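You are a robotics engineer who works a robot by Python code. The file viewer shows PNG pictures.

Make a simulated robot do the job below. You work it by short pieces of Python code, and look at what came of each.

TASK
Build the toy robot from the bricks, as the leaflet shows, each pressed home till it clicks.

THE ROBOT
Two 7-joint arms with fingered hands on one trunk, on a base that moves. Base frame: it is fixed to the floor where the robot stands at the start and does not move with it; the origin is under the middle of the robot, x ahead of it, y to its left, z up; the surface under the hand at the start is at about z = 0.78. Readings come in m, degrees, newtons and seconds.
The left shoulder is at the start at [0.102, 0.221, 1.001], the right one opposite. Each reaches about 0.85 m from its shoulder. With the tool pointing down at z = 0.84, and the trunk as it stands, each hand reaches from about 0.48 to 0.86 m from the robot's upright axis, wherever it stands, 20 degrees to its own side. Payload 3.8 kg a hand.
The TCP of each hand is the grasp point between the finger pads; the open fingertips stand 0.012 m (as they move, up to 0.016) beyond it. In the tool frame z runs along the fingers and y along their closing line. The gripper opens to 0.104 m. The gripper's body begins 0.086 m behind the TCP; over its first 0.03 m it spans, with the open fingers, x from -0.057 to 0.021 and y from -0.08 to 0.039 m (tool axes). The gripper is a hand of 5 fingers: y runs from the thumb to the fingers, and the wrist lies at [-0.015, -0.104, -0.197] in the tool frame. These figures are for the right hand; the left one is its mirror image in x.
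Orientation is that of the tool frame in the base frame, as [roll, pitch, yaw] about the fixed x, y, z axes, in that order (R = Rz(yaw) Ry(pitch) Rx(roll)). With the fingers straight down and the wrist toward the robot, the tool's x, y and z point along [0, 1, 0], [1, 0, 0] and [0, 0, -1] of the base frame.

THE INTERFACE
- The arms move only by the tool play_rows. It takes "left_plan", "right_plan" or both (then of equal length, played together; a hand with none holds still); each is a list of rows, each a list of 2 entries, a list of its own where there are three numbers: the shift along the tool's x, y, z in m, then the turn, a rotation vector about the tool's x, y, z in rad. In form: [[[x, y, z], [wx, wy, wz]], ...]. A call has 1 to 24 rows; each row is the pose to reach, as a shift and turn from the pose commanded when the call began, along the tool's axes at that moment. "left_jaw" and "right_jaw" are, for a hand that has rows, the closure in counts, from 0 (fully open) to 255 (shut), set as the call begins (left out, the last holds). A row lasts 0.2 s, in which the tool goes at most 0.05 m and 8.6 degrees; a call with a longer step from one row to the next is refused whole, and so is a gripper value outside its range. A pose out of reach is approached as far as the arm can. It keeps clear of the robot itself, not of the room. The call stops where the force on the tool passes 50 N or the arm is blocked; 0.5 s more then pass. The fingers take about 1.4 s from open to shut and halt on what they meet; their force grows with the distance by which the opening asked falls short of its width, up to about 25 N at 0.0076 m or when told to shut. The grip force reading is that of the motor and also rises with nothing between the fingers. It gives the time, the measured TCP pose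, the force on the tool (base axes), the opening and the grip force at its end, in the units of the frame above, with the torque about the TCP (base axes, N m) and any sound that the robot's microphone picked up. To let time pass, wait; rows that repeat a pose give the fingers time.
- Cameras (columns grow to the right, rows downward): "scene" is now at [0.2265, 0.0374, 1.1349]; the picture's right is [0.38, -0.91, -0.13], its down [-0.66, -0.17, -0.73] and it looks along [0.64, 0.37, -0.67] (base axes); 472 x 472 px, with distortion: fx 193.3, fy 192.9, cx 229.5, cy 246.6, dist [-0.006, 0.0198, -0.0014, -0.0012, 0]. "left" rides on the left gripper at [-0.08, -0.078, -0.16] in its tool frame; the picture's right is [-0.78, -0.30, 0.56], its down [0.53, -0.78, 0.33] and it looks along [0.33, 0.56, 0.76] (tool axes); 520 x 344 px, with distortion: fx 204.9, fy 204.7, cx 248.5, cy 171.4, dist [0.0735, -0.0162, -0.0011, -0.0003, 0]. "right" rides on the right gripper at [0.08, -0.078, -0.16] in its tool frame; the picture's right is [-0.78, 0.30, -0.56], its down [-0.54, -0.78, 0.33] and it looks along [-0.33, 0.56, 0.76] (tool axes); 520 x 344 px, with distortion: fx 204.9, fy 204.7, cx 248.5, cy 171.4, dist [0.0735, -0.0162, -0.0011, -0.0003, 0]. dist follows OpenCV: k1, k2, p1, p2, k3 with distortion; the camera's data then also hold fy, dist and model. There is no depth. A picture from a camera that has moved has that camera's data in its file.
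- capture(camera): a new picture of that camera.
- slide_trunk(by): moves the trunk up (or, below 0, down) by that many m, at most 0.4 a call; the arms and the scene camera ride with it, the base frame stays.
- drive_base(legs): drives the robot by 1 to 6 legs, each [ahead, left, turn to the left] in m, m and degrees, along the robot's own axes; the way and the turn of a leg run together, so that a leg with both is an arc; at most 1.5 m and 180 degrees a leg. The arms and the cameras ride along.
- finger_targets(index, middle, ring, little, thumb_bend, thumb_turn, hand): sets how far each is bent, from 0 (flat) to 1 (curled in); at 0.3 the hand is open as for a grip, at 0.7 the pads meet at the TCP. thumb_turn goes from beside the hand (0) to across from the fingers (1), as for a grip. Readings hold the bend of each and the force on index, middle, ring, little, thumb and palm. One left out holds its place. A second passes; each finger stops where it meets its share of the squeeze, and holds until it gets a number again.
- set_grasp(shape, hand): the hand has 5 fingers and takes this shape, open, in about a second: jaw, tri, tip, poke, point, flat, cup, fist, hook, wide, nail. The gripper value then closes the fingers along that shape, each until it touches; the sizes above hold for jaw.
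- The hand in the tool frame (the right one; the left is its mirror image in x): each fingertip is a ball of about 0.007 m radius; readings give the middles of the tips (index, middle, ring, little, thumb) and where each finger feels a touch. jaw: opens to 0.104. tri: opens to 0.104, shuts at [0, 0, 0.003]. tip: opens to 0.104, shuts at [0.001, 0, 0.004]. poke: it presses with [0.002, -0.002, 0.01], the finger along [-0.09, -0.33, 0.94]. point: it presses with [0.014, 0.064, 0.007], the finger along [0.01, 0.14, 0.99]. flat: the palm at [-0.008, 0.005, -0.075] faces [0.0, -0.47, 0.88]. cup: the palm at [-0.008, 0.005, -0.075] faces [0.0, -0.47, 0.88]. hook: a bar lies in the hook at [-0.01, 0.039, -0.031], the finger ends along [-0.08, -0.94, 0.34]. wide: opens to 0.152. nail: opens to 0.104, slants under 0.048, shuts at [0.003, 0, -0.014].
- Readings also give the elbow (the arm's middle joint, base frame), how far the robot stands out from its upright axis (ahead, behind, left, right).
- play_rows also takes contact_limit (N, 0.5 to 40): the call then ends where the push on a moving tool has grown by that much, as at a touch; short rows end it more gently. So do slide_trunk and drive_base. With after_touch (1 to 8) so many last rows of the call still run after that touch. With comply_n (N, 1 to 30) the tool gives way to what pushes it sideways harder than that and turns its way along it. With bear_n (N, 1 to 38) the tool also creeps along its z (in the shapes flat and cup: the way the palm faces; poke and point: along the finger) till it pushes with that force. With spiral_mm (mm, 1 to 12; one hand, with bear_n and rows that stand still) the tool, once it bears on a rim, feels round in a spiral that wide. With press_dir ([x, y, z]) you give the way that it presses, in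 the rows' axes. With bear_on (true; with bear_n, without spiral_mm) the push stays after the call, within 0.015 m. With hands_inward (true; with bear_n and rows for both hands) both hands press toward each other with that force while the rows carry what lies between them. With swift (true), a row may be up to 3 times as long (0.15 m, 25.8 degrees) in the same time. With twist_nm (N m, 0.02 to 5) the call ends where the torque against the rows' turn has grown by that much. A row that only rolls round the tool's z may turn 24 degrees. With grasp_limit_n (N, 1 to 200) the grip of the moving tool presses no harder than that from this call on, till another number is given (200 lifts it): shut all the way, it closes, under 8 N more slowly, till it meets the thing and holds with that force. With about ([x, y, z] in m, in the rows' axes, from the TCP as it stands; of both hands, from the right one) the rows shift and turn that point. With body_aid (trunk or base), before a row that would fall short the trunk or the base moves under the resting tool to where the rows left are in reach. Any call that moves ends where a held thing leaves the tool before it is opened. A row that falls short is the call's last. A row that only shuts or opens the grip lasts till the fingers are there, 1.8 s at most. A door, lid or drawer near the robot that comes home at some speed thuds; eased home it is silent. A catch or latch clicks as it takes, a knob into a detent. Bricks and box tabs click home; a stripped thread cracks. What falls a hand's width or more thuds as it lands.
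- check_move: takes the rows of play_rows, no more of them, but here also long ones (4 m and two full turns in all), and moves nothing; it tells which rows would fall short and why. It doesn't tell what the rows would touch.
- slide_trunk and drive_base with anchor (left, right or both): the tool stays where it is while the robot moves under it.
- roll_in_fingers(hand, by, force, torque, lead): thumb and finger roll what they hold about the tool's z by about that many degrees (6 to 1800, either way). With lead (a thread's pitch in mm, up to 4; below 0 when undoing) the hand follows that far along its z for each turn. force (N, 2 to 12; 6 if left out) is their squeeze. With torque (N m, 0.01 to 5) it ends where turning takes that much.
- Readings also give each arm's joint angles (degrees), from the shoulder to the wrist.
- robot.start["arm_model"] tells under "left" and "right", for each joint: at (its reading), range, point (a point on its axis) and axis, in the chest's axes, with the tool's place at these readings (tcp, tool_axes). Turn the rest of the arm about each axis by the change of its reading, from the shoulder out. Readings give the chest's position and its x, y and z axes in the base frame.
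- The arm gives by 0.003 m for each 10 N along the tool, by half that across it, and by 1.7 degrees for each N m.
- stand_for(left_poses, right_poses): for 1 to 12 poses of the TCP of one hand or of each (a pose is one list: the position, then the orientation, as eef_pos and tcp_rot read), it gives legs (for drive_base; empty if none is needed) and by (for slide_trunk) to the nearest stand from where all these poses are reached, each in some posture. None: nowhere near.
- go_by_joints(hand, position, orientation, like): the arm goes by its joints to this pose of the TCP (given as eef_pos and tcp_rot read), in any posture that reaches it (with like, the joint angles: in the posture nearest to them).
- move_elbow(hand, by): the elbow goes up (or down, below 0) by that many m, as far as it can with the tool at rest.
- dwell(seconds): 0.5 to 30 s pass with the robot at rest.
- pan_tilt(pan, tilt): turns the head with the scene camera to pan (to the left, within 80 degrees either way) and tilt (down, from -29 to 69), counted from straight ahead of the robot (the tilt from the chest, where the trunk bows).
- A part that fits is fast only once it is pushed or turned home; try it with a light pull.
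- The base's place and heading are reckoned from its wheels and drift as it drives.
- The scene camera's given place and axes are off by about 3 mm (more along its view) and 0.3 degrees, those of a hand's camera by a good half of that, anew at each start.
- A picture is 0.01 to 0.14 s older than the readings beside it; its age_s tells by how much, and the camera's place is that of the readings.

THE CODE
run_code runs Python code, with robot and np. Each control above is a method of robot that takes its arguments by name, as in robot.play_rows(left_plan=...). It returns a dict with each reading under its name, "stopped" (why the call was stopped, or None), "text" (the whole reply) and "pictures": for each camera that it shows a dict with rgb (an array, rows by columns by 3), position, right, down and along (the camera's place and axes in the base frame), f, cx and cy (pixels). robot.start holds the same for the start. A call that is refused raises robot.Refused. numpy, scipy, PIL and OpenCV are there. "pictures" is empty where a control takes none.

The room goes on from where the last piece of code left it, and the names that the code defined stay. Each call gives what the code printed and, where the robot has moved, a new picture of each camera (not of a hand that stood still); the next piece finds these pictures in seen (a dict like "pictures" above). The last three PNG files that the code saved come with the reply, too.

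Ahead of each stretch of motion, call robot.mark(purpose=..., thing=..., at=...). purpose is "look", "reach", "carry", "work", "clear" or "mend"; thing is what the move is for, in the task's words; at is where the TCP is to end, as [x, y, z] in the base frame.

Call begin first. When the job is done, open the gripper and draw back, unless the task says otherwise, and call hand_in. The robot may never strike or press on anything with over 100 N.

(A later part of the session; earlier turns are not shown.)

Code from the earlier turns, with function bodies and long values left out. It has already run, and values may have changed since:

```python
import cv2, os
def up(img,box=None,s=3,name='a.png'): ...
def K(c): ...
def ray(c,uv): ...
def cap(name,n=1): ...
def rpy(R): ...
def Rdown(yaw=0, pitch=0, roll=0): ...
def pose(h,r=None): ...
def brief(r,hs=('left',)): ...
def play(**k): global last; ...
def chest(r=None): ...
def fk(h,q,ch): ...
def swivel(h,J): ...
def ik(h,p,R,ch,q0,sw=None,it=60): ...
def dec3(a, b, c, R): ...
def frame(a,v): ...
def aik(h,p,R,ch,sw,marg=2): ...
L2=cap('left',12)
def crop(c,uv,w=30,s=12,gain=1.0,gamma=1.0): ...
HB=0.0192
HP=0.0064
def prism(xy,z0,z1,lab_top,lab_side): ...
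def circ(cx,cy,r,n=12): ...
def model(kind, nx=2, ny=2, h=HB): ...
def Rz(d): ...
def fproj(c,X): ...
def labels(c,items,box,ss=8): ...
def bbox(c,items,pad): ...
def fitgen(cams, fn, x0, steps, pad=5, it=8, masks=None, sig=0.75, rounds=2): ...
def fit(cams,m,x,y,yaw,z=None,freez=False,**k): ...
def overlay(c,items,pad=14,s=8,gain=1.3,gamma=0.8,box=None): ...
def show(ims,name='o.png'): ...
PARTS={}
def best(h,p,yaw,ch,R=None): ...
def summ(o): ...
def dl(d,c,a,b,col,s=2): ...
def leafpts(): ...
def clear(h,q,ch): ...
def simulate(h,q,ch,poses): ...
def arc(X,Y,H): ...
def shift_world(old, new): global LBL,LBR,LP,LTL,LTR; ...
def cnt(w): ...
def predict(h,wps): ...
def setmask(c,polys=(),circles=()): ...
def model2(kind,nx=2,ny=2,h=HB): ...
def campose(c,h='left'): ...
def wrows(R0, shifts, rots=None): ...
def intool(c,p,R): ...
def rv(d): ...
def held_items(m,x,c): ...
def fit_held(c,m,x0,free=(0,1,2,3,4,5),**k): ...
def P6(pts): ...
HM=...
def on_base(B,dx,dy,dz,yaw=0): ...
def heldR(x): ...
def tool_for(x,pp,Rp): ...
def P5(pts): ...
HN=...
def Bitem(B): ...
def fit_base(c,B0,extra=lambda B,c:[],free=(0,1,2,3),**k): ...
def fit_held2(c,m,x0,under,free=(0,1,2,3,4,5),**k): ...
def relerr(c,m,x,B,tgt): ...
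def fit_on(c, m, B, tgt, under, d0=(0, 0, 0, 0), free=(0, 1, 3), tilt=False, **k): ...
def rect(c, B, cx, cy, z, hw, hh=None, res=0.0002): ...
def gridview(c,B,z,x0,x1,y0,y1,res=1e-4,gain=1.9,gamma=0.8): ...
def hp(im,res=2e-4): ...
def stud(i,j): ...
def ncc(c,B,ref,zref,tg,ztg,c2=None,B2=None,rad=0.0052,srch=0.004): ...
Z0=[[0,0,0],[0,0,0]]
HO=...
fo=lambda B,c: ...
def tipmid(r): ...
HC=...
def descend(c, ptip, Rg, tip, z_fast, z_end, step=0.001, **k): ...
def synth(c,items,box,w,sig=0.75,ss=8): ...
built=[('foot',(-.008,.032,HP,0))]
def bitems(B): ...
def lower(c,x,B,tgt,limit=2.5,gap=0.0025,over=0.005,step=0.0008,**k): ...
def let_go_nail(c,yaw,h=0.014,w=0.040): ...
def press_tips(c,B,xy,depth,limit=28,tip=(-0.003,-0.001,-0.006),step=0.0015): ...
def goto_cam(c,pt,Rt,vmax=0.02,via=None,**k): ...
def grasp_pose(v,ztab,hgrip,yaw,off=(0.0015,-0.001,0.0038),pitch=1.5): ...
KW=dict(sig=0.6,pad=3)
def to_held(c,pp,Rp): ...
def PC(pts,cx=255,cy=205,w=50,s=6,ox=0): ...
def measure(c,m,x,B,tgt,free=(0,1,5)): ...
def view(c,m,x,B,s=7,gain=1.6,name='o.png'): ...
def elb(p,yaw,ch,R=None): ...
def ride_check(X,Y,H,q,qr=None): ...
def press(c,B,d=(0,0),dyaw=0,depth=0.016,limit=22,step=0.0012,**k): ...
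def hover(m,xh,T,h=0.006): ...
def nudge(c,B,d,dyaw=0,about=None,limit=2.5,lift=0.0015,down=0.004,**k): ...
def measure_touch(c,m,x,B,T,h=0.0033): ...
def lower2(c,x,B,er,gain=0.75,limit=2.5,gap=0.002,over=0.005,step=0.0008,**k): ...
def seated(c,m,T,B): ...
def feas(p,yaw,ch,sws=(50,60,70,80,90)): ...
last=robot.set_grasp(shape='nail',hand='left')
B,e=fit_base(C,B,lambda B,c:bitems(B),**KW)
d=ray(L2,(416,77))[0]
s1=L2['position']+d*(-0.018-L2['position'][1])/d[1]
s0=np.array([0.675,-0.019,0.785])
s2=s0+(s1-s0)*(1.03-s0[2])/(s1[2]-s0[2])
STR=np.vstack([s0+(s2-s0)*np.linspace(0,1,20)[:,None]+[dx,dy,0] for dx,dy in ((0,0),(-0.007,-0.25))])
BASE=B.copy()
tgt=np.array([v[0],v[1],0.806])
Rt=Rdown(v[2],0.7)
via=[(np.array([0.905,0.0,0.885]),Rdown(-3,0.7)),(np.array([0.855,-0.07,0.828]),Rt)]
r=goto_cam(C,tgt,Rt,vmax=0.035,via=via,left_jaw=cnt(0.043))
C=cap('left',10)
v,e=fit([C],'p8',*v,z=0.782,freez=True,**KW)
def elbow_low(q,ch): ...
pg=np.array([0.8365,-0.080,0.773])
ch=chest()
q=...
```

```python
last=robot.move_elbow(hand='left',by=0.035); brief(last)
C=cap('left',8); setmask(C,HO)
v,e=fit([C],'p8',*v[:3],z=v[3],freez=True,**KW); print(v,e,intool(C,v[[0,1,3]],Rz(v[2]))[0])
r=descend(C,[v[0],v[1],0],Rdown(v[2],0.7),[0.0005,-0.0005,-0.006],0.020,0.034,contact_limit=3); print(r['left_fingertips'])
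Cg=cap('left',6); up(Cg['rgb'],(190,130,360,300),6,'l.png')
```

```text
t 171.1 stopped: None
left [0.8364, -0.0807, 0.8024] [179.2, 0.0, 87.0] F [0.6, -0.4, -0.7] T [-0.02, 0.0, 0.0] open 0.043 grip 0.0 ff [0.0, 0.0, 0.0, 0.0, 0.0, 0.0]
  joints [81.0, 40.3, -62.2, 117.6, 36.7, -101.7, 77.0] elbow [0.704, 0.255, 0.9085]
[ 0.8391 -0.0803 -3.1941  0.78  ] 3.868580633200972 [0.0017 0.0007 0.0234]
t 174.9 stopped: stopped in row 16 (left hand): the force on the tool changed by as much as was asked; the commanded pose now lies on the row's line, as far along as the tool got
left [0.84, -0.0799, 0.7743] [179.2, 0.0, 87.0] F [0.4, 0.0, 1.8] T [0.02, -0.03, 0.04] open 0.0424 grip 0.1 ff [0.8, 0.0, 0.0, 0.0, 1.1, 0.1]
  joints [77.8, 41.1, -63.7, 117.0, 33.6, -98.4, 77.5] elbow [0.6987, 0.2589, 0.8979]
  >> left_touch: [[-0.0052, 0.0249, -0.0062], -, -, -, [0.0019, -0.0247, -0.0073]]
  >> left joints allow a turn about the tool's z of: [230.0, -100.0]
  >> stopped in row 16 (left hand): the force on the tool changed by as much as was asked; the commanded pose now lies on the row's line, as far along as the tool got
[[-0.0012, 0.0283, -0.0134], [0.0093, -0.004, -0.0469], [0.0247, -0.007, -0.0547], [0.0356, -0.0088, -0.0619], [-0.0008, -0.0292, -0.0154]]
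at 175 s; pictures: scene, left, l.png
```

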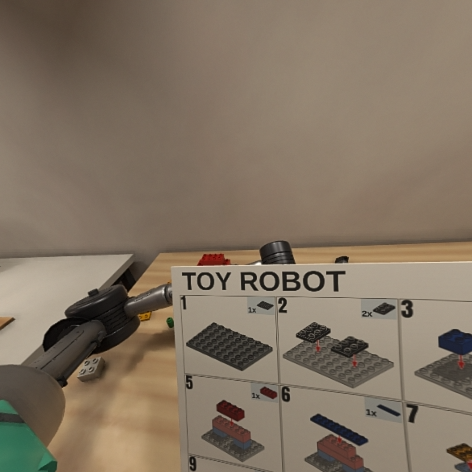

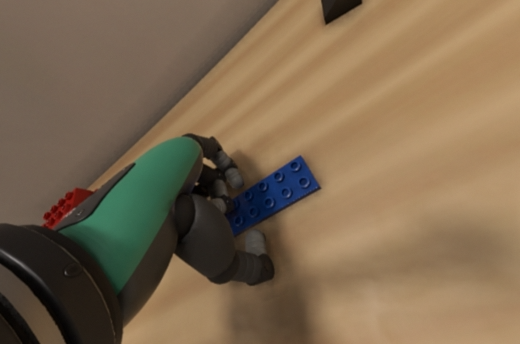

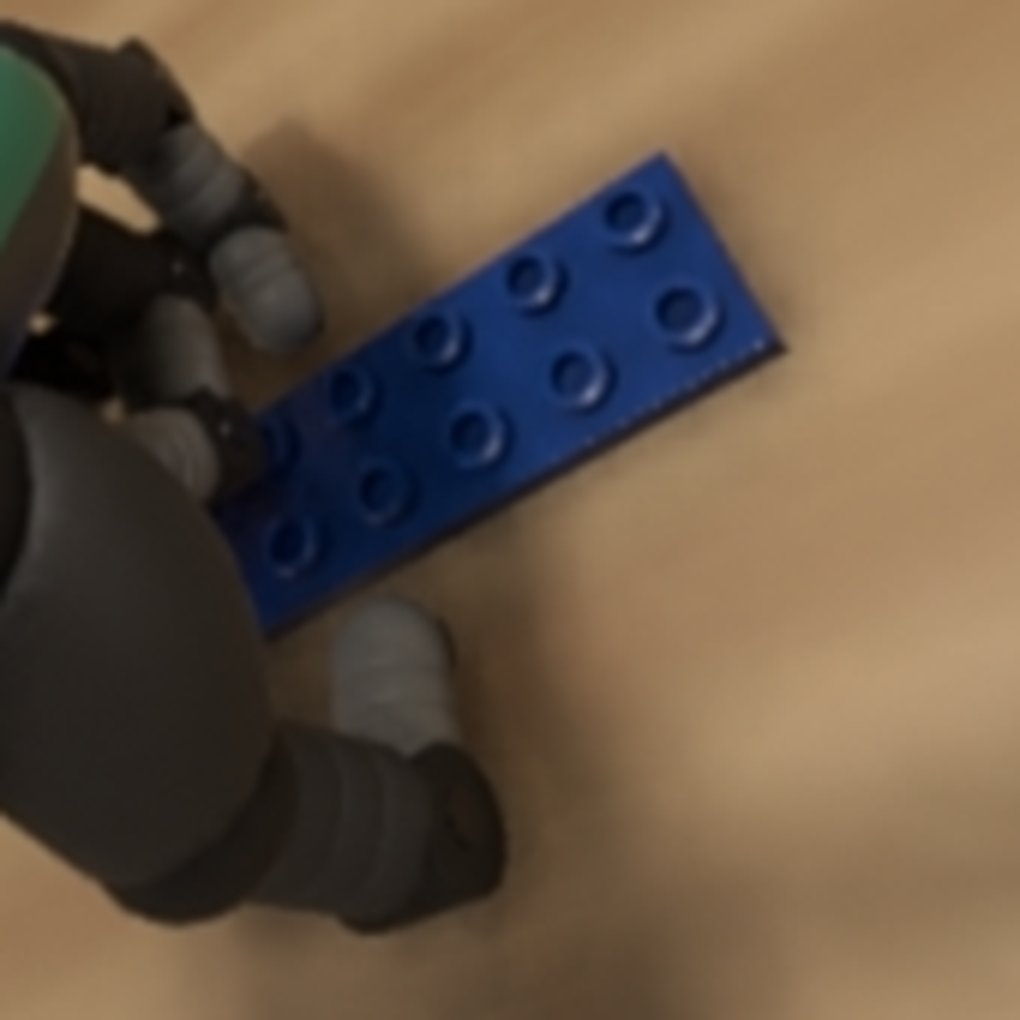

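```python
r=play(left_plan=[Z0,Z0,Z0],left_jaw=255,grasp_limit_n=5,bear_n=3); print(r['left_fingertips'])
p,R=pose('left')
robot.mark(purpose='carry',thing='long blue plate',at=[0.939,0.112,0.85])
r=play(left_plan=wrows(R,[[0,0,d/1000] for d in (1,4,10,18,26,32)])); print(r['left_fingertips'])
C=cap('left',12); up(C['rgb'],(190,130,360,300),6,'l.png'); setmask(C,HM)
best_=[]
for ry in (0,7,14):
    x,e=fit_held(C,'p8',[0.0005,-0.0015,-0.0035,0.7,ry,90],free=(0,1,4,5),it=10,**KW); best_.append((e,x)); print(x,round(e,2))
x=min(best_,key=lambda t:t[0])[1]; x6,e=fit_held(C,'p8',x,it=10,**KW); print(x6,e)
show([overlay(C,held_items('p8',x6,C),10,7)])
```

```text
t 176.4 stopped: None
left [0.8385, -0.0797, 0.7726] [179.2, 0.0, 87.0] F [-1.6, -0.4, 2.5] T [-0.03, 0.01, 0.03] open 0.0274 grip 5.1 ff [5.4, 0.0, 0.1, 0.0, 6.2, 0.1]
  joints [77.7, 41.2, -63.7, 117.1, 33.5, -98.3, 77.6] elbow [0.6966, 0.2585, 0.8991]
  >> left_mean force: [-0.21, 0.09, 2.74]
  >> left_touch: [[-0.0006, 0.0149, -0.0102], -, -, -, [0.0001, -0.017, -0.0101]]
  >> right_mean force: [-0.16, -0.11, 0.08]
  >> left joints allow a turn about the tool's z of: [230.0, -100.0]
[[-0.0034, 0.0189, -0.0136], [0.0094, -0.0032, -0.0514], [0.0248, -0.0067, -0.0602], [0.0359, -0.0078, -0.066], [-0.0015, -0.0229, -0.0154]]
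t 177.9 stopped: None
left [0.8397, -0.0791, 0.8035] [179.2, 0.1, 87.0] F [0.0, -0.5, -0.2] T [0.01, 0.0, 0.0] open 0.0269 grip 5.0 ff [4.7, 0.1, 0.0, 0.1, 4.6, 0.0]
  joints [80.2, 40.4, -61.1, 117.5, 36.3, -101.7, 76.1] elbow [0.7014, 0.2583, 0.9052]
  >> left_touch: [[-0.0004, 0.0149, -0.0101], -, -, -, [0.0007, -0.0172, -0.0097]]
  >> left joints allow a turn about the tool's z of: [230.0, -100.0]
[[-0.0032, 0.0201, -0.0138], [0.0093, -0.0034, -0.0576], [0.0247, -0.0065, -0.0626], [0.0361, -0.0071, -0.069], [-0.0015, -0.0229, -0.0154]]
[-0.0005 -0.0006 -0.0035  0.7     3.5931 91.0689] 4.85
[-0.0007 -0.0005 -0.0035  0.7     3.3132 91.2113] 4.83
[-0.0006 -0.0005 -0.0035  0.7     3.5208 91.1118] 4.8
[-0.0011 -0.0025 -0.007   2.2687  4.6102 90.3592] 4.449853210900933
at 178 s; pictures: scene, left, l.png, o.png
```

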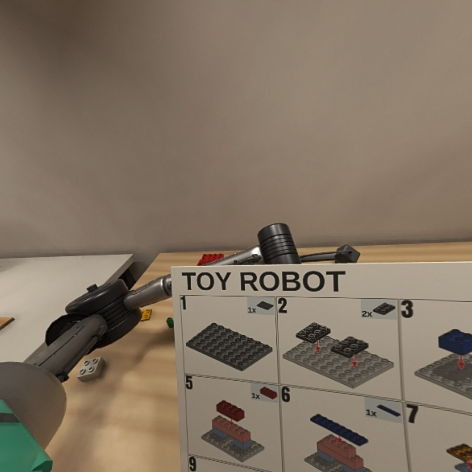

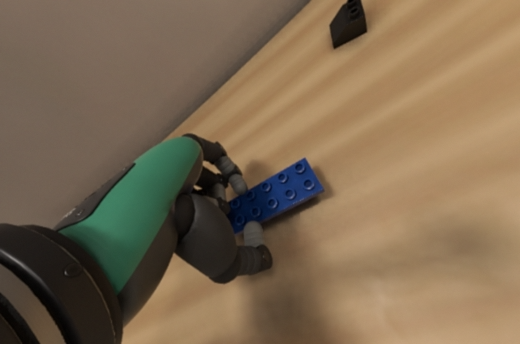

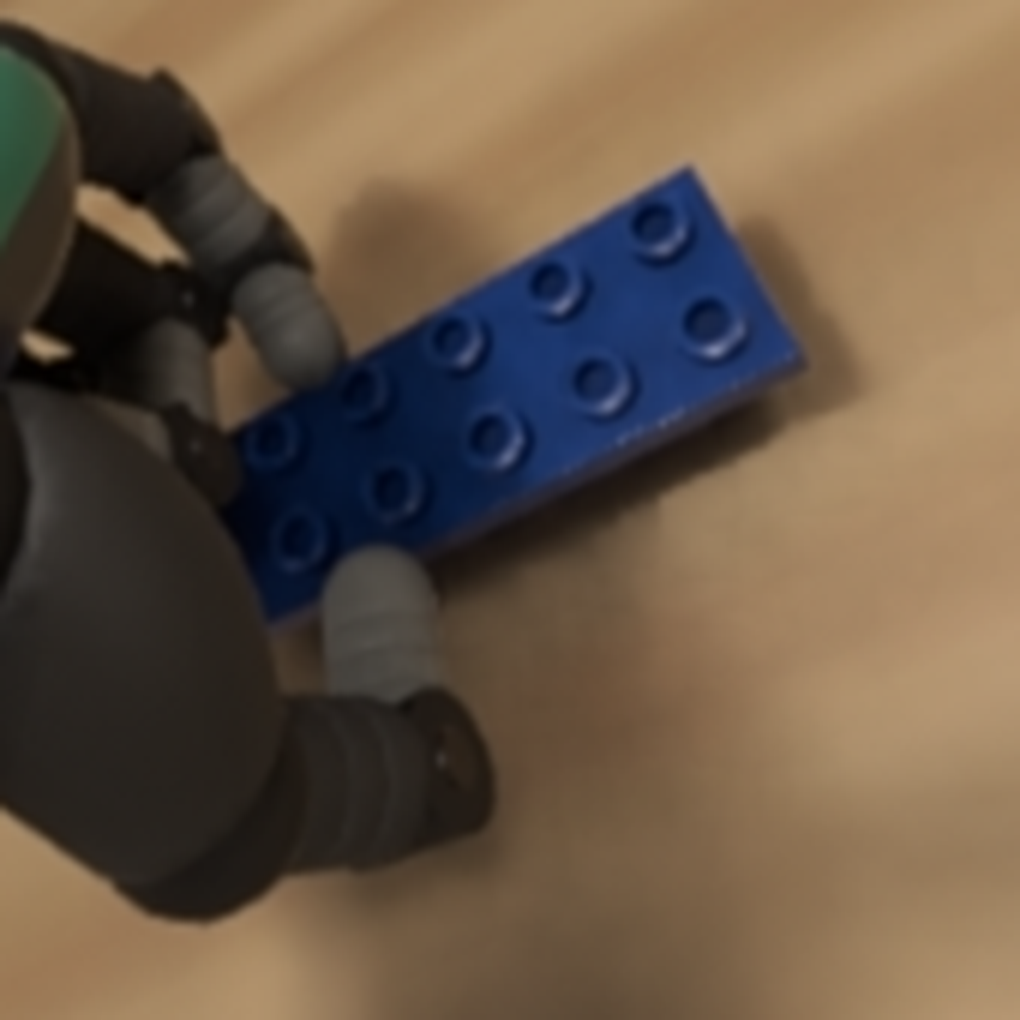

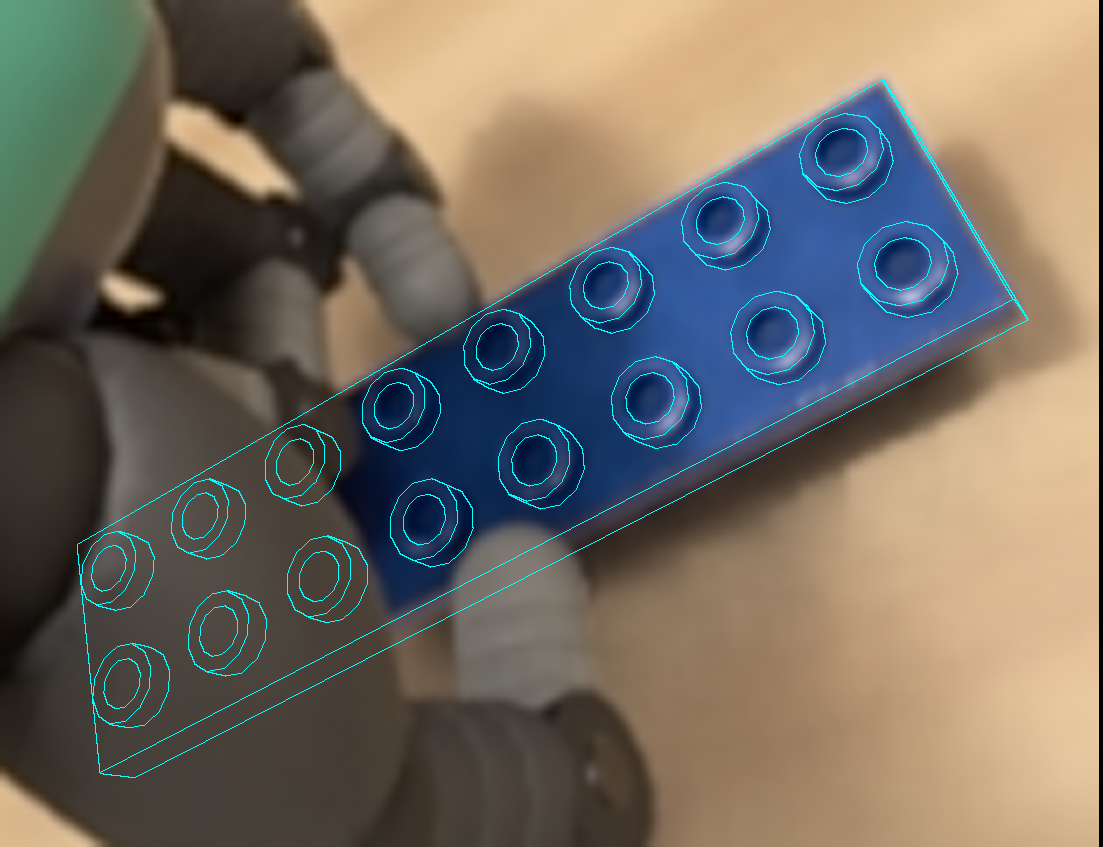

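```python
xh=np.array([-0.0009,-0.002,-0.006,1.3,5.0,90.5]); T7=(0,0,2*HP+3*HB,0)
pt,Rt=hover('p8',xh,T7,0.011); print(pt,rpy(Rt))
p,R=campose(C)
via=[(np.array([0.875,-0.06,0.85]),R),(np.array([0.925,0.02,0.888]),Rt),(pt+[0,-0.008,0.013],Rt)]
predict('left',via+[(pt,Rt)])
r=goto_cam(C,pt,Rt,vmax=0.025,via=via); print(r['left_fingertips'])
C=cap('left',12); setmask(C,HN); print(campose(C)[0])
B,x2,er=measure(C,'p8',xh,BASE,T7,free=(0,1,4,5))
x6,e=fit_held2(C,'p8',x2,[Bitem(B)]+bitems(B),it=10,**KW); print(x6,e,relerr(C,'p8',x6,B,T7)); view(C,'p8',x6,B,s=9)
```

```text
[0.9413 0.1129 0.8603] [178.6967   4.9996  87.3266]
ok True min gaps [ 92. 105. 135. 154.  67.  48.  68. 108.] q end [ 74.  72. -43. 112.  58. -79.  53.] swivel 74
t 180.7 stopped: None
left [0.9406, 0.1158, 0.8594] [179.0, 5.0, 87.4] F [0.6, -0.1, -0.4] T [0.0, -0.04, 0.04] open 0.0267 grip 4.8 ff [4.6, 0.1, 0.0, 0.0, 4.5, 0.0]
  joints [73.8, 72.3, -43.3, 111.8, 58.6, -78.7, 52.8] elbow [0.6277, 0.3927, 0.9656]
  >> left_touch: [[-0.0007, 0.0159, -0.01], -, -, -, [0.0, -0.0167, -0.0102]]
  >> left joints allow a turn about the tool's z of: [140.0, -150.0]
[[-0.0032, 0.0201, -0.0138], [0.0093, -0.0034, -0.0576], [0.0247, -0.0065, -0.0626], [0.0361, -0.0071, -0.069], [-0.0015, -0.0229, -0.0154]]
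[0.9399 0.1136 0.8605]
B [ 0.9387  0.1115 -3.2095  0.7817] 4.48 held [-0.8134 -1.9888 -6.      1.3     7.6153 90.1727] 3.76 
  err mm [-1.0474  1.8605 14.367 ] deg [2.727  0.3649 0.5398]
[-0.0009 -0.0023 -0.0063  1.9921  7.456  90.1223] 3.7555845318001766 (array([-1.3142,  1.7921, 14.6251]), array([2.5632, 1.0536, 0.5594]))
at 181 s; pictures: scene, left, o.png
```

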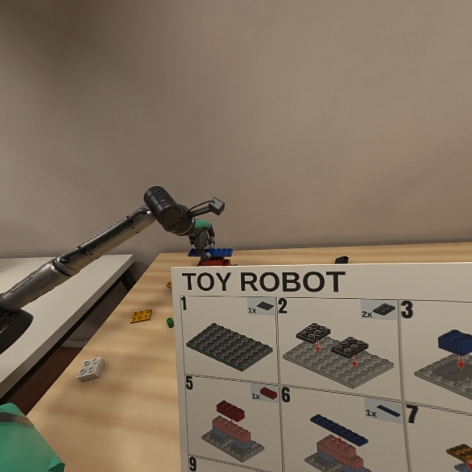

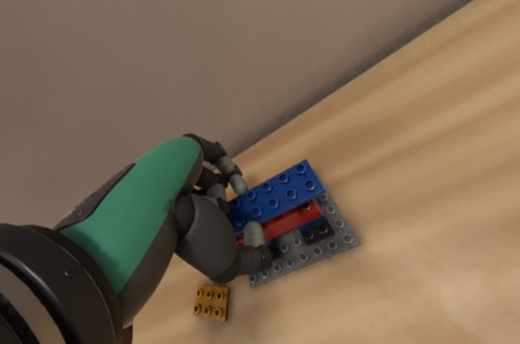

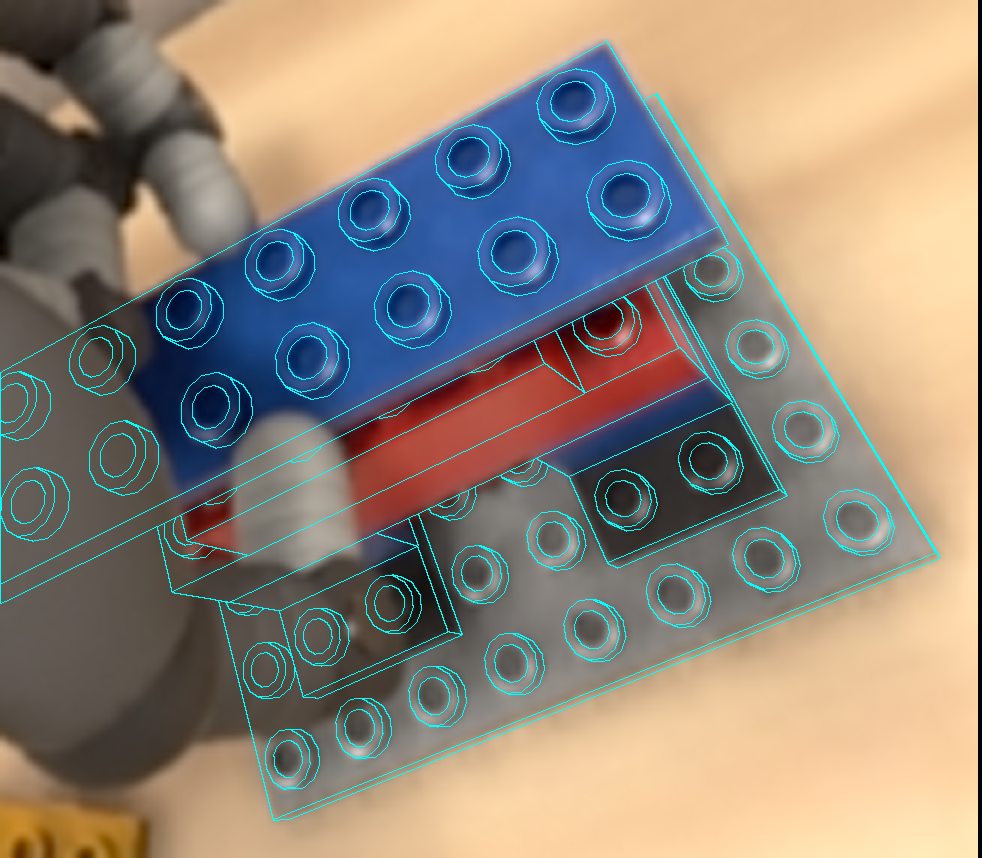

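```python
def lower3(c,x,B,T,gain=0.7,**k):
    er=relerr(c,'foot',x,B,T)[0]; B2=B.copy(); B2[:2]+=(1-gain)*(Rz(B[2])@[er[0],er[1],0])[:2]/1000; return lower(c,x,B2,T,**k)
x2=(x2+x6)/2
robot.mark(purpose='work',thing='long blue plate',at=[0.942,0.113,0.846])
r=lower3(C,x2,B,T7); C=cap('left',12); setmask(C,HN)
B,x2,er=measure(C,'p8',x2,B,T7,free=(0,1,4,5))
d,e,it=fit_on(C,'p8',B,T7,[Bitem(B)]+bitems(B),(er[0][0]/1000,er[0][1]/1000,0.0033,er[1][2]),**KW); print('level',d*[1000,1000,1000,1,1,1],e)
d6,e,it=fit_on(C,'p8',B,T7,[Bitem(B)]+bitems(B),d,free=range(6),it=10,**KW); print('free',d6*[1000,1000,1000,1,1,1],e)
```

```text
t 182.8 stopped: stopped in row 8 (left hand): the force on the tool changed by as much as was asked; the commanded pose now lies on the row's line, as far along as the tool got
left [0.9418, 0.1133, 0.8482] [178.4, 7.7, 87.0] F [-0.3, -0.8, 0.3] T [-0.01, 0.02, -0.01] open 0.0268 grip 5.0 ff [5.1, 0.0, 0.0, 0.0, 5.3, 0.0]
  joints [71.0, 74.3, -42.9, 112.2, 59.6, -73.4, 53.8] elbow [0.6201, 0.3997, 0.9663]
  >> left_touch: [[-0.0009, 0.0152, -0.0093], -, -, -, [0.0004, -0.0165, -0.0093]]
  >> left joints allow a turn about the tool's z of: [190.0, -150.0]
  >> stopped in row 8 (left hand): the force on the tool changed by as much as was asked; the commanded pose now lies on the row's line, as far along as the tool got
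B [ 0.94    0.1131 -3.2028  0.7813] 3.98 held [-0.5531 -1.8603 -6.128   1.6461  9.7355 89.7438] 3.67 
  err mm [0.1978 0.2174 4.4225] deg [ 2.0244 -0.031   0.5331]
level [ 0.738  -0.0466  3.3    -0.4558  0.      0.    ] 3.745350068039703
free [ 0.5549  0.0649  3.5626 -0.0096  0.8405  0.6851] 3.6613676590672806
at 183 s; pictures: scene, left
```

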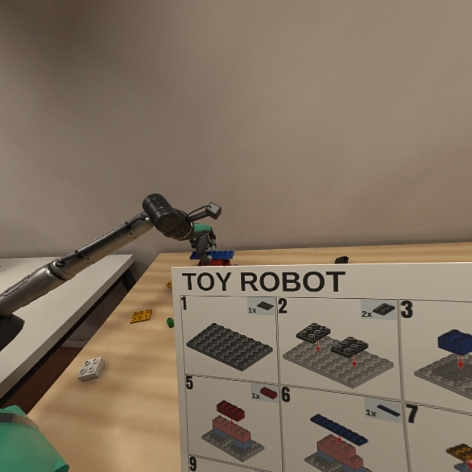

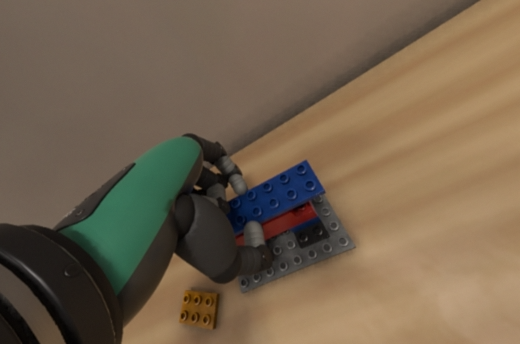

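```python
pc,Rcm=pose('left')
r=press(C,B,(-0.00045,0),depth=0.0195,limit=26,step=0.0015,grasp_limit_n=18); print(r['left_fingertips']); pc=pc-[0.0004,0,0.0195]
C=cap('left',12); setmask(C,HN); B,d=seated(C,'p8',T7,B)
d6,e,it=fit_on(C,'p8',B,T7,[Bitem(B)]+bitems(B),d,free=range(6),it=10,**KW); print('free',d6*[1000,1000,1000,1,1,1],e)
```

```text
t 186.0 stopped: None
left [0.939, 0.1129, 0.8423] [177.8, 8.1, 86.9] F [-2.0, 0.8, 21.5] T [0.03, 0.08, 0.01] open 0.0262 grip 17.3 ff [24.3, 0.1, 0.0, 0.0, 30.8, 0.0]
  joints [69.5, 74.8, -43.0, 112.6, 58.7, -71.5, 54.6] elbow [0.6156, 0.4011, 0.9656]
  >> left_touch: [[-0.002, 0.016, -0.014], -, -, -, [-0.0004, -0.0156, -0.0101]]
  >> left joints allow a turn about the tool's z of: [190.0, -140.0]
[[-0.0012, 0.0192, -0.0149], [0.0089, -0.0023, -0.0588], [0.0254, -0.0054, -0.0649], [0.0366, -0.0063, -0.0694], [-0.0019, -0.0221, -0.0157]]
[ 0.939   0.112  -2.8806  0.7833] offset if seated [ 0.2241  0.1204  0.     -0.2981  0.      0.    ] 4.97
free [ 0.0305 -0.0345  0.1037 -0.8062 -1.1617  0.3789] 4.885919684278685
at 186 s; pictures: scene, left
```

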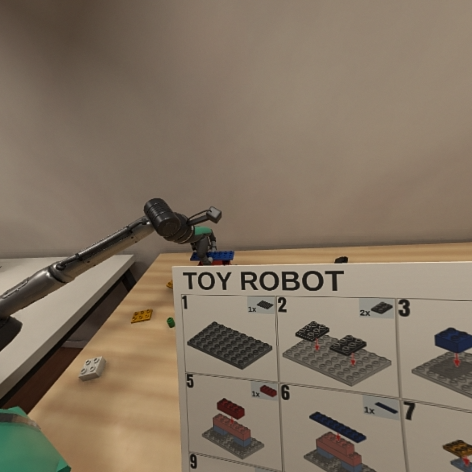

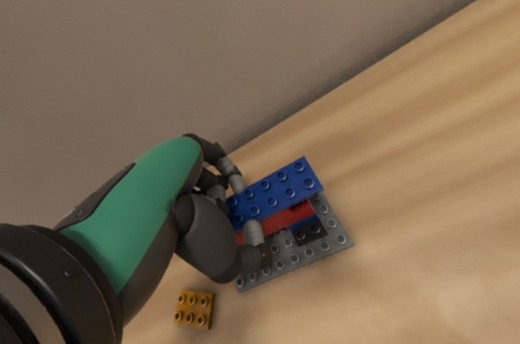

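```python
p,R=campose(C)
r=play(left_plan=wrows(R,[[0,0,-0.0015],[0,0,-0.003],[0,0,-0.003]])); print(r['left_fingertips']); pc=pc-[0,0,0.003]
C=cap('left',12); setmask(C,HN); B,d=seated(C,'p8',T7,B); view(C,None,None,B)
d6,e,it=fit_on(C,'p8',B,T7,[Bitem(B)]+bitems(B),d,free=range(6),it=10,**KW); print('free',d6*[1000,1000,1000,1,1,1],e)
show([overlay(C,[Bitem(B)]+bitems(B)+[('p8',*on_base(B,*T7))],box=(215,145,365,300),s=7,gain=1.6)])
```

```text
t 186.7 stopped: None
left [0.9394, 0.1127, 0.8418] [177.5, 8.2, 86.9] F [-3.6, 2.7, 23.2] T [0.03, 0.19, 0.03] open 0.0276 grip 18.1 ff [25.5, 0.0, 0.1, 0.0, 33.6, 0.0]
  joints [69.2, 74.8, -43.0, 112.6, 58.5, -71.2, 54.8] elbow [0.6145, 0.4018, 0.9638]
  >> left_touch: [[-0.0017, 0.0161, -0.014], -, -, -, [-0.0011, -0.0147, -0.0111]]
  >> left joints allow a turn about the tool's z of: [190.0, -140.0]
[[-0.0024, 0.0201, -0.015], [0.0089, -0.0023, -0.0588], [0.0254, -0.0054, -0.0649], [0.0366, -0.0063, -0.0694], [-0.0011, -0.0215, -0.0171]]
[ 0.9381  0.1122 -2.8815  0.7834] offset if seated [ 0.329   0.0637  0.     -0.3691  0.      0.    ] 5.07
free [ 0.0341 -0.1534  0.1663 -0.9362 -1.3768  0.6015] 5.000126797426335
at 187 s; pictures: scene, o.png
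```

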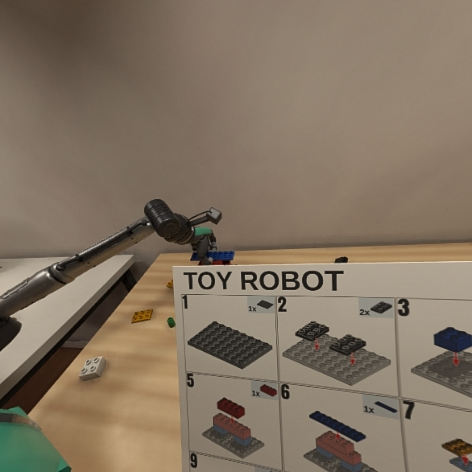

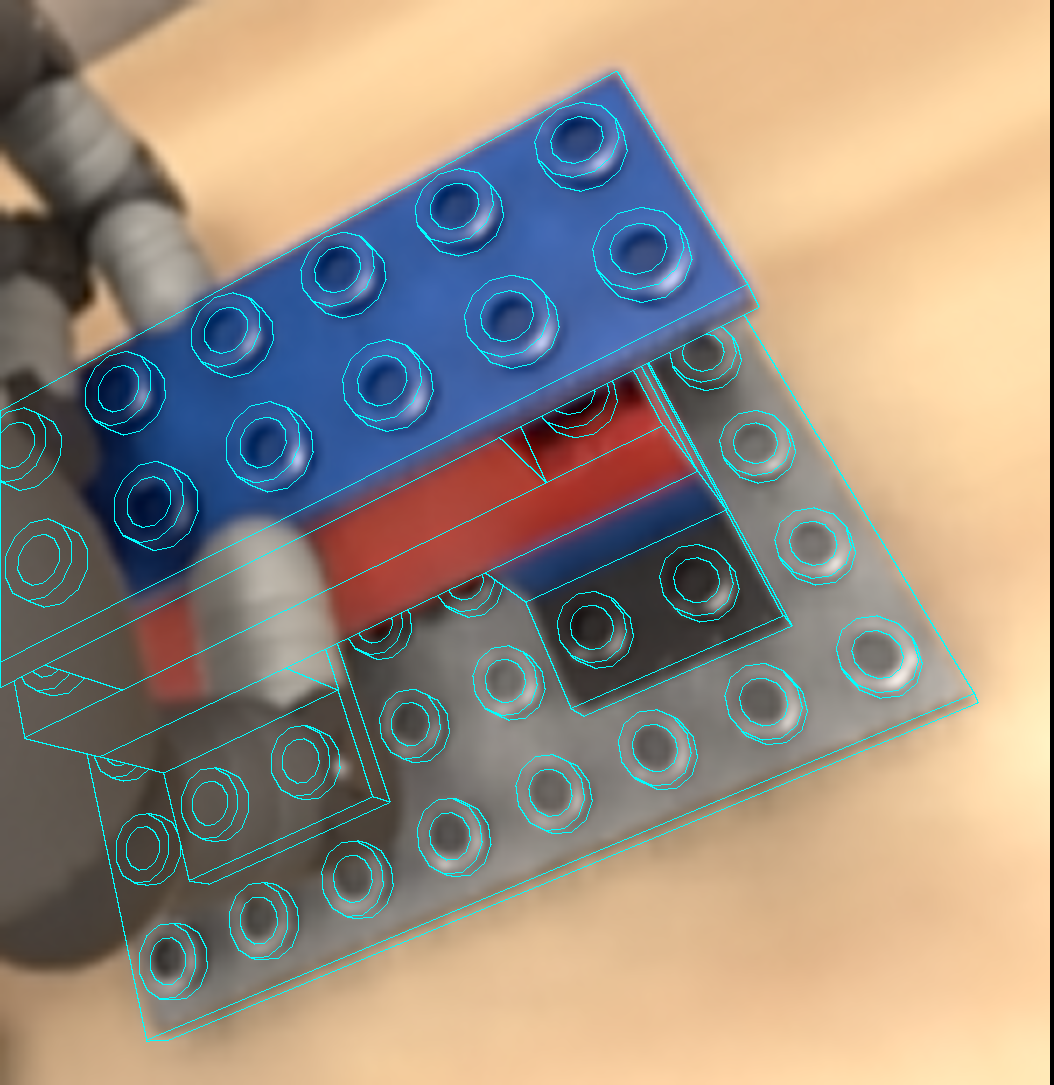

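```python
p,R=campose(C); dn=(R.T@[0,0,-1]).tolist()
r=play(left_plan=[Z0]*4,bear_n=2,press_dir=dn,grasp_limit_n=5); print(r['left_fingertips'])
C=cap('left',8)
r=let_go_nail(C,-3,0.019,0.040)
C=cap('left',12); setmask(C,HO)
mk=C['mask'].copy(); C['mask']=mk*(1-cv2.dilate((labels(C,[('p8',*on_base(BASE,0,0,T7[2]+0.002))],(0,0,520,344),1)>0).astype(np.uint8),np.ones((9,9),np.uint8)))
B,e=fit_base(C,BASE,lambda B,c:bitems(B),**KW); print(B,e); C['mask']=mk
for h in (0,0.0015,0.003):
    d,e,it=fit_on(C,'p8',B,T7,[Bitem(B)]+bitems(B),(0,0,h,0),**KW); print(d*[1000,1000,1000,1,1,1],e)
d6,e,it=fit_on(C,'p8',B,T7,[Bitem(B)]+bitems(B),d,free=range(6),it=10,**KW); print('free',d6*[1000,1000,1000,1,1,1],e)
show([overlay(C,[Bitem(B)]+bitems(B)+it,box=(215,145,365,300),s=7,gain=1.6)])
```

```text
t 187.7 stopped: None
left [0.9406, 0.1118, 0.8436] [178.3, 8.0, 86.9] F [-1.3, -0.3, 3.5] T [0.01, -0.04, -0.01] open 0.0261 grip 5.3 ff [7.7, 0.1, 0.0, 0.0, 9.3, 0.1]
  joints [69.9, 74.5, -42.6, 112.5, 59.2, -72.6, 54.2] elbow [0.6208, 0.4015, 0.9663]
  >> left_mean force: [-2.33, 1.15, 11.16]
  >> left_touch: [[-0.0011, 0.0146, -0.0139], -, -, -, [-0.0018, -0.0157, -0.0112]]
  >> right_mean force: [-0.13, 0.19, -0.06]
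  >> left joints allow a turn about the tool's z of: [190.0, -140.0]
[[-0.0035, 0.0193, -0.0134], [0.0088, -0.0022, -0.0581], [0.0254, -0.0054, -0.0649], [0.0366, -0.0063, -0.0694], [-0.0017, -0.0217, -0.0152]]
t 190.1 stopped: None
left [0.9403, 0.1131, 0.8626] [179.2, -0.1, 87.0] F [0.4, -0.7, 0.2] T [-0.04, -0.02, 0.0] open 0.0408 grip 0.2 ff [0.0, 0.0, 0.0, 0.0, 0.0, 0.0]
  joints [75.8, 68.7, -44.0, 111.0, 54.7, -84.5, 50.4] elbow [0.6372, 0.3797, 0.96]
  >> left joints allow a turn about the tool's z of: [140.0, -150.0]
[ 0.9397  0.1114 -2.9644  0.7806] 3.6670344093662766
[ 0.635   0.9875  0.     -0.1279  0.      0.    ] 4.950796907634328
[-0.2009  0.6696  1.5    -0.0421  0.      0.    ] 4.8698770018920525
[-0.9112  0.3527  3.     -0.0031  0.      0.    ] 4.949238189978224
free [-0.6592  0.4786  2.323  -0.0026  0.2354  1.6189] 4.815095841738585
at 190 s; pictures: scene, right, left, o.png
```

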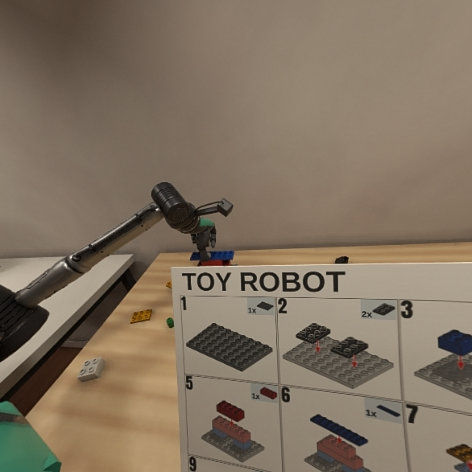

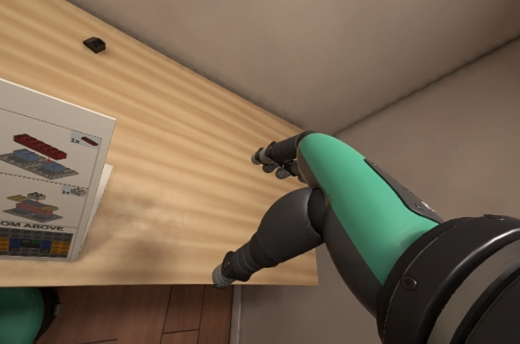

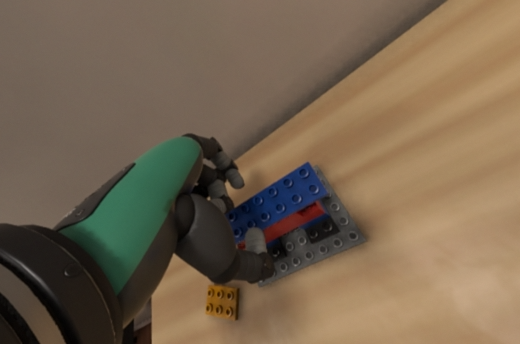

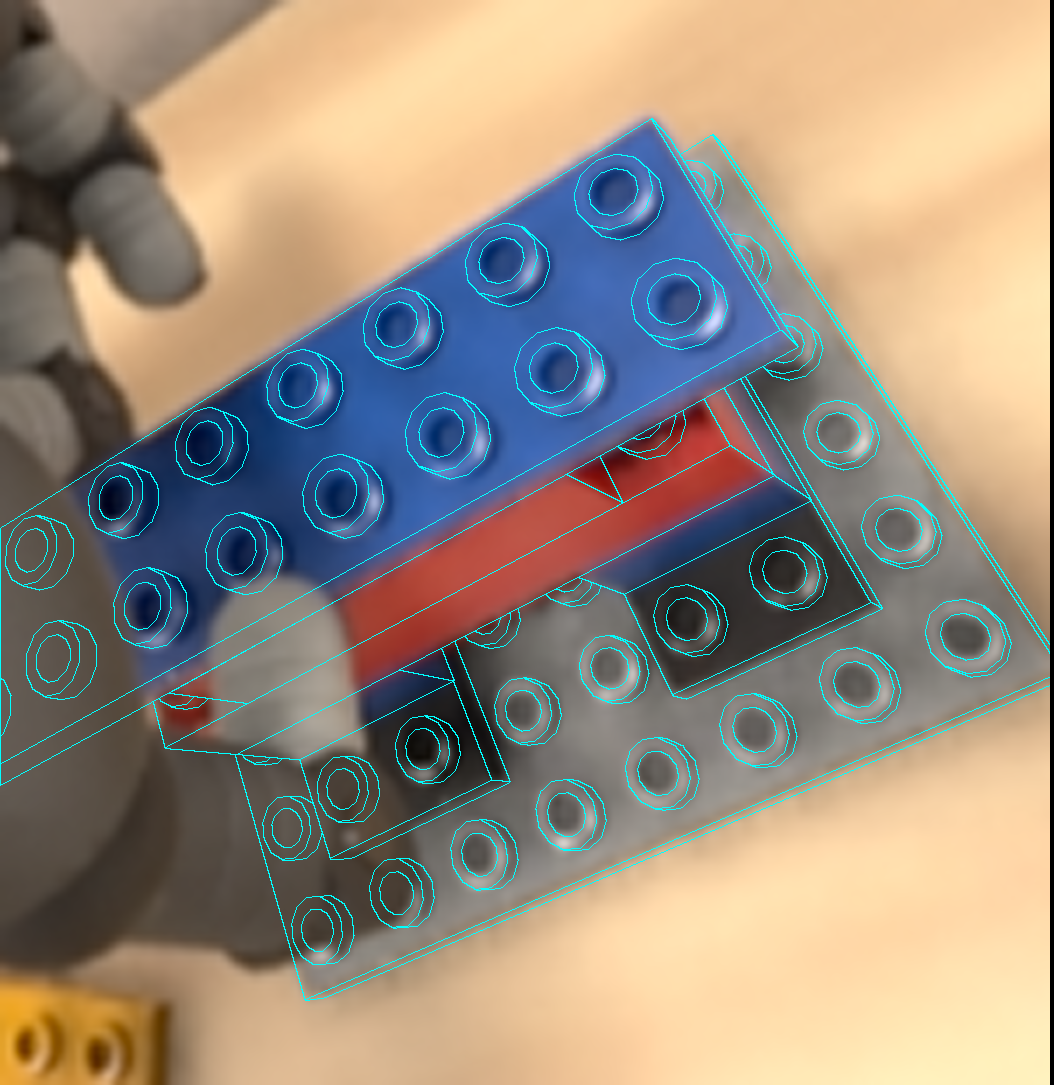

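```python
pc,Rcm=pose('left')
r=press_tips(C,B,(0,0),0.029,limit=28); print(r['left_fingertips'])
C=cap('left',8); up(C['rgb'],(190,130,380,310),5,'l.png')
```

```text
lat [-0.0009  0.0018  0.    ]
t 192.4 stopped: None
left [0.9402, 0.113, 0.8624] [179.2, -0.1, 87.0] F [-0.1, -0.3, -0.5] T [-0.02, -0.03, -0.02] open 0.0001 grip 14.9 ff [0.0, 0.0, 0.1, 0.0, 0.0, 0.1]
  joints [75.8, 68.7, -44.0, 111.0, 54.7, -84.4, 50.4] elbow [0.6372, 0.3797, 0.96]
  >> left_mean force: [-0.02, 0.05, -0.06]
  >> right_mean force: [0.02, -0.03, -0.03]
  >> left joints allow a turn about the tool's z of: [140.0, -150.0]
t 196.8 stopped: stopped in row 19 (left hand): the force on the tool changed by as much as was asked; the commanded pose now lies on the row's line, as far along as the tool got
left [0.9431, 0.1147, 0.8534] [177.5, 0.6, 87.2] F [1.7, -1.1, 4.2] T [-0.02, -0.02, 0.04] open 0.0001 grip 19.1 ff [0.0, 0.1, 0.1, 0.0, 0.0, 0.0]
  joints [73.3, 70.2, -43.6, 112.2, 53.3, -81.2, 51.9] elbow [0.6334, 0.3838, 0.9577]
  >> left joints allow a turn about the tool's z of: [190.0, -140.0]
  >> heard: click
  >> stopped in row 19 (left hand): the force on the tool changed by as much as was asked; the commanded pose now lies on the row's line, as far along as the tool got
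[[-0.0054, 0.0031, -0.0153], [0.0093, -0.0021, -0.059], [0.0255, -0.0037, -0.0652], [0.037, -0.0051, -0.0702], [-0.0032, -0.0069, -0.0165]]
at 197 s; pictures: scene, left, l.png
```

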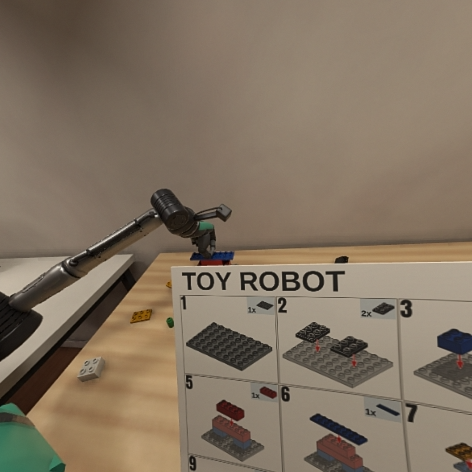

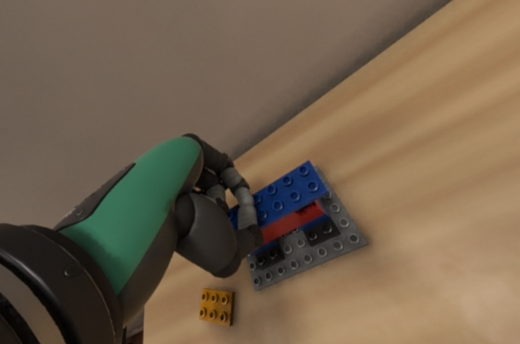

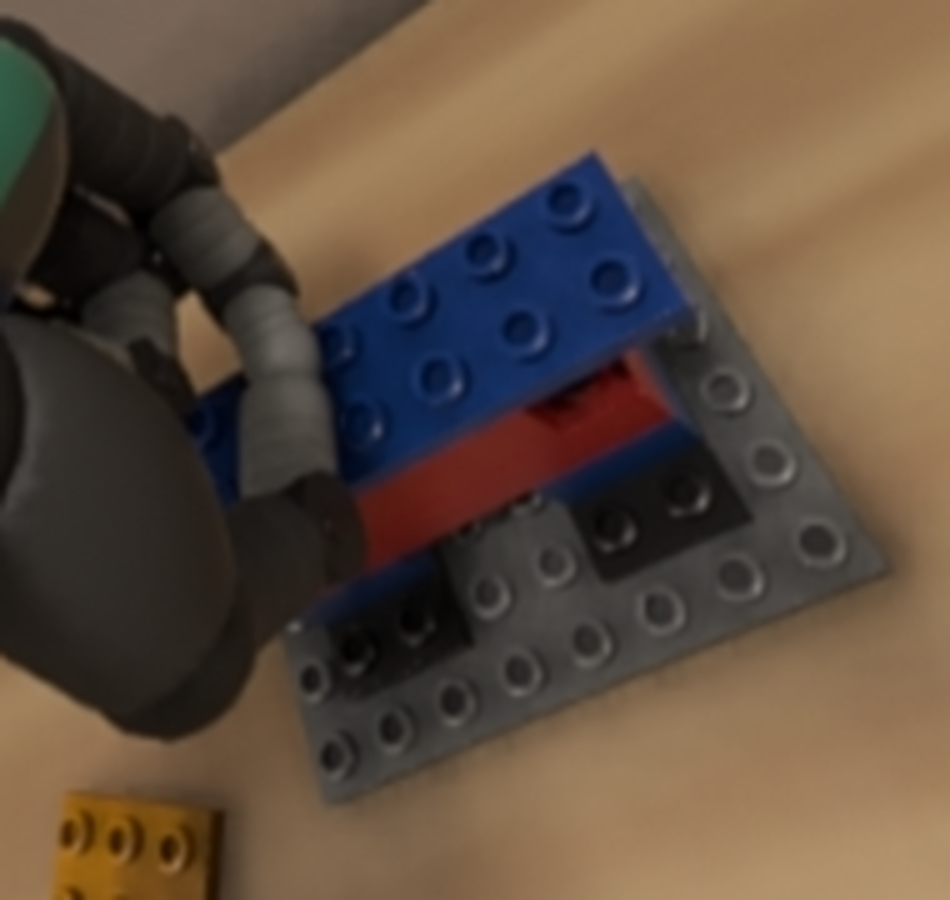

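```python
built.append(('p8',T7)); setmask(C,HC)
B,e=fit_base(C,B,lambda B,c:bitems(B),**KW); print(B,e); BASE=B.copy(); BASE[3]=0.7817
v,e=fit([C],'foot',*PARTS['yel1'][1][:3],z=B[3],pad=4,sig=1.0); v,e=fit([C],'foot',*v,z=B[3],**KW); print(v,e)
tgt=np.array([v[0],v[1],0.806]); Rt=Rdown(v[2]-90,0.7); p,R=campose(C)
via=[(p+[0,0.002,0.022],R),(np.array([0.918,0.21,0.868]),Rdown(-20,0.7)),(tgt+[0,0.002,0.022],Rt)]
predict('left',via+[(tgt,Rt),(tgt-[0,0,0.032],Rt)])
robot.mark(purpose='reach',thing='first yellow hand plate',at=[v[0],v[1],0.774])
r=goto_cam(C,tgt,Rt,vmax=0.03,via=via)
C=cap('left',10); setmask(C,HC); up(C['rgb'],None,2.5,'l.png')
B,e=fit_base(C,BASE,lambda B,c:bitems(B),**KW); print(B,e)
v,e=fit([C],'foot',*v,z=B[3],**KW); print(v,e,intool(C,np.array([v[0],v[1],B[3]]),Rz(v[2]))[0])
show([overlay(C,[('foot',np.array([v[0],v[1],B[3]]),Rz(v[2]))],10,8),overlay(C,[Bitem(B)]+bitems(B),6,4)])
```

```text
[ 0.9398  0.1124 -3.1994  0.7815] 3.9547251355580495
[ 0.9018  0.2383 64.614 ] 5.4082809236325975
ok True min gaps [ 91. 136. 166. 250. 171. 145. 160. 234.] q end [ 61. 102. -55. 112.  86. -39.  12.] swivel 103
t 199.1 stopped: None
left [0.902, 0.2386, 0.8018] [-179.8, 0.1, 64.6] F [-0.4, 0.9, -0.1] T [0.02, -0.05, -0.03] open 0.0001 grip 19.9 ff [0.0, 0.1, 0.1, 0.0, 0.0, 0.1]
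  joints [61.1, 102.3, -50.0, 112.1, 89.8, -44.0, 10.5] elbow [0.5253, 0.4489, 1.0525]
  >> left joints allow a turn about the tool's z of: [170.0, -100.0]
[ 0.9399  0.1115 -3.0706  0.781 ] 4.7235002712880245
[ 0.9017  0.2365 64.5936] 3.613892907094941 [-0.0012  0.0016  0.0218]
at 199 s; pictures: scene, left, l.png, o.png
```

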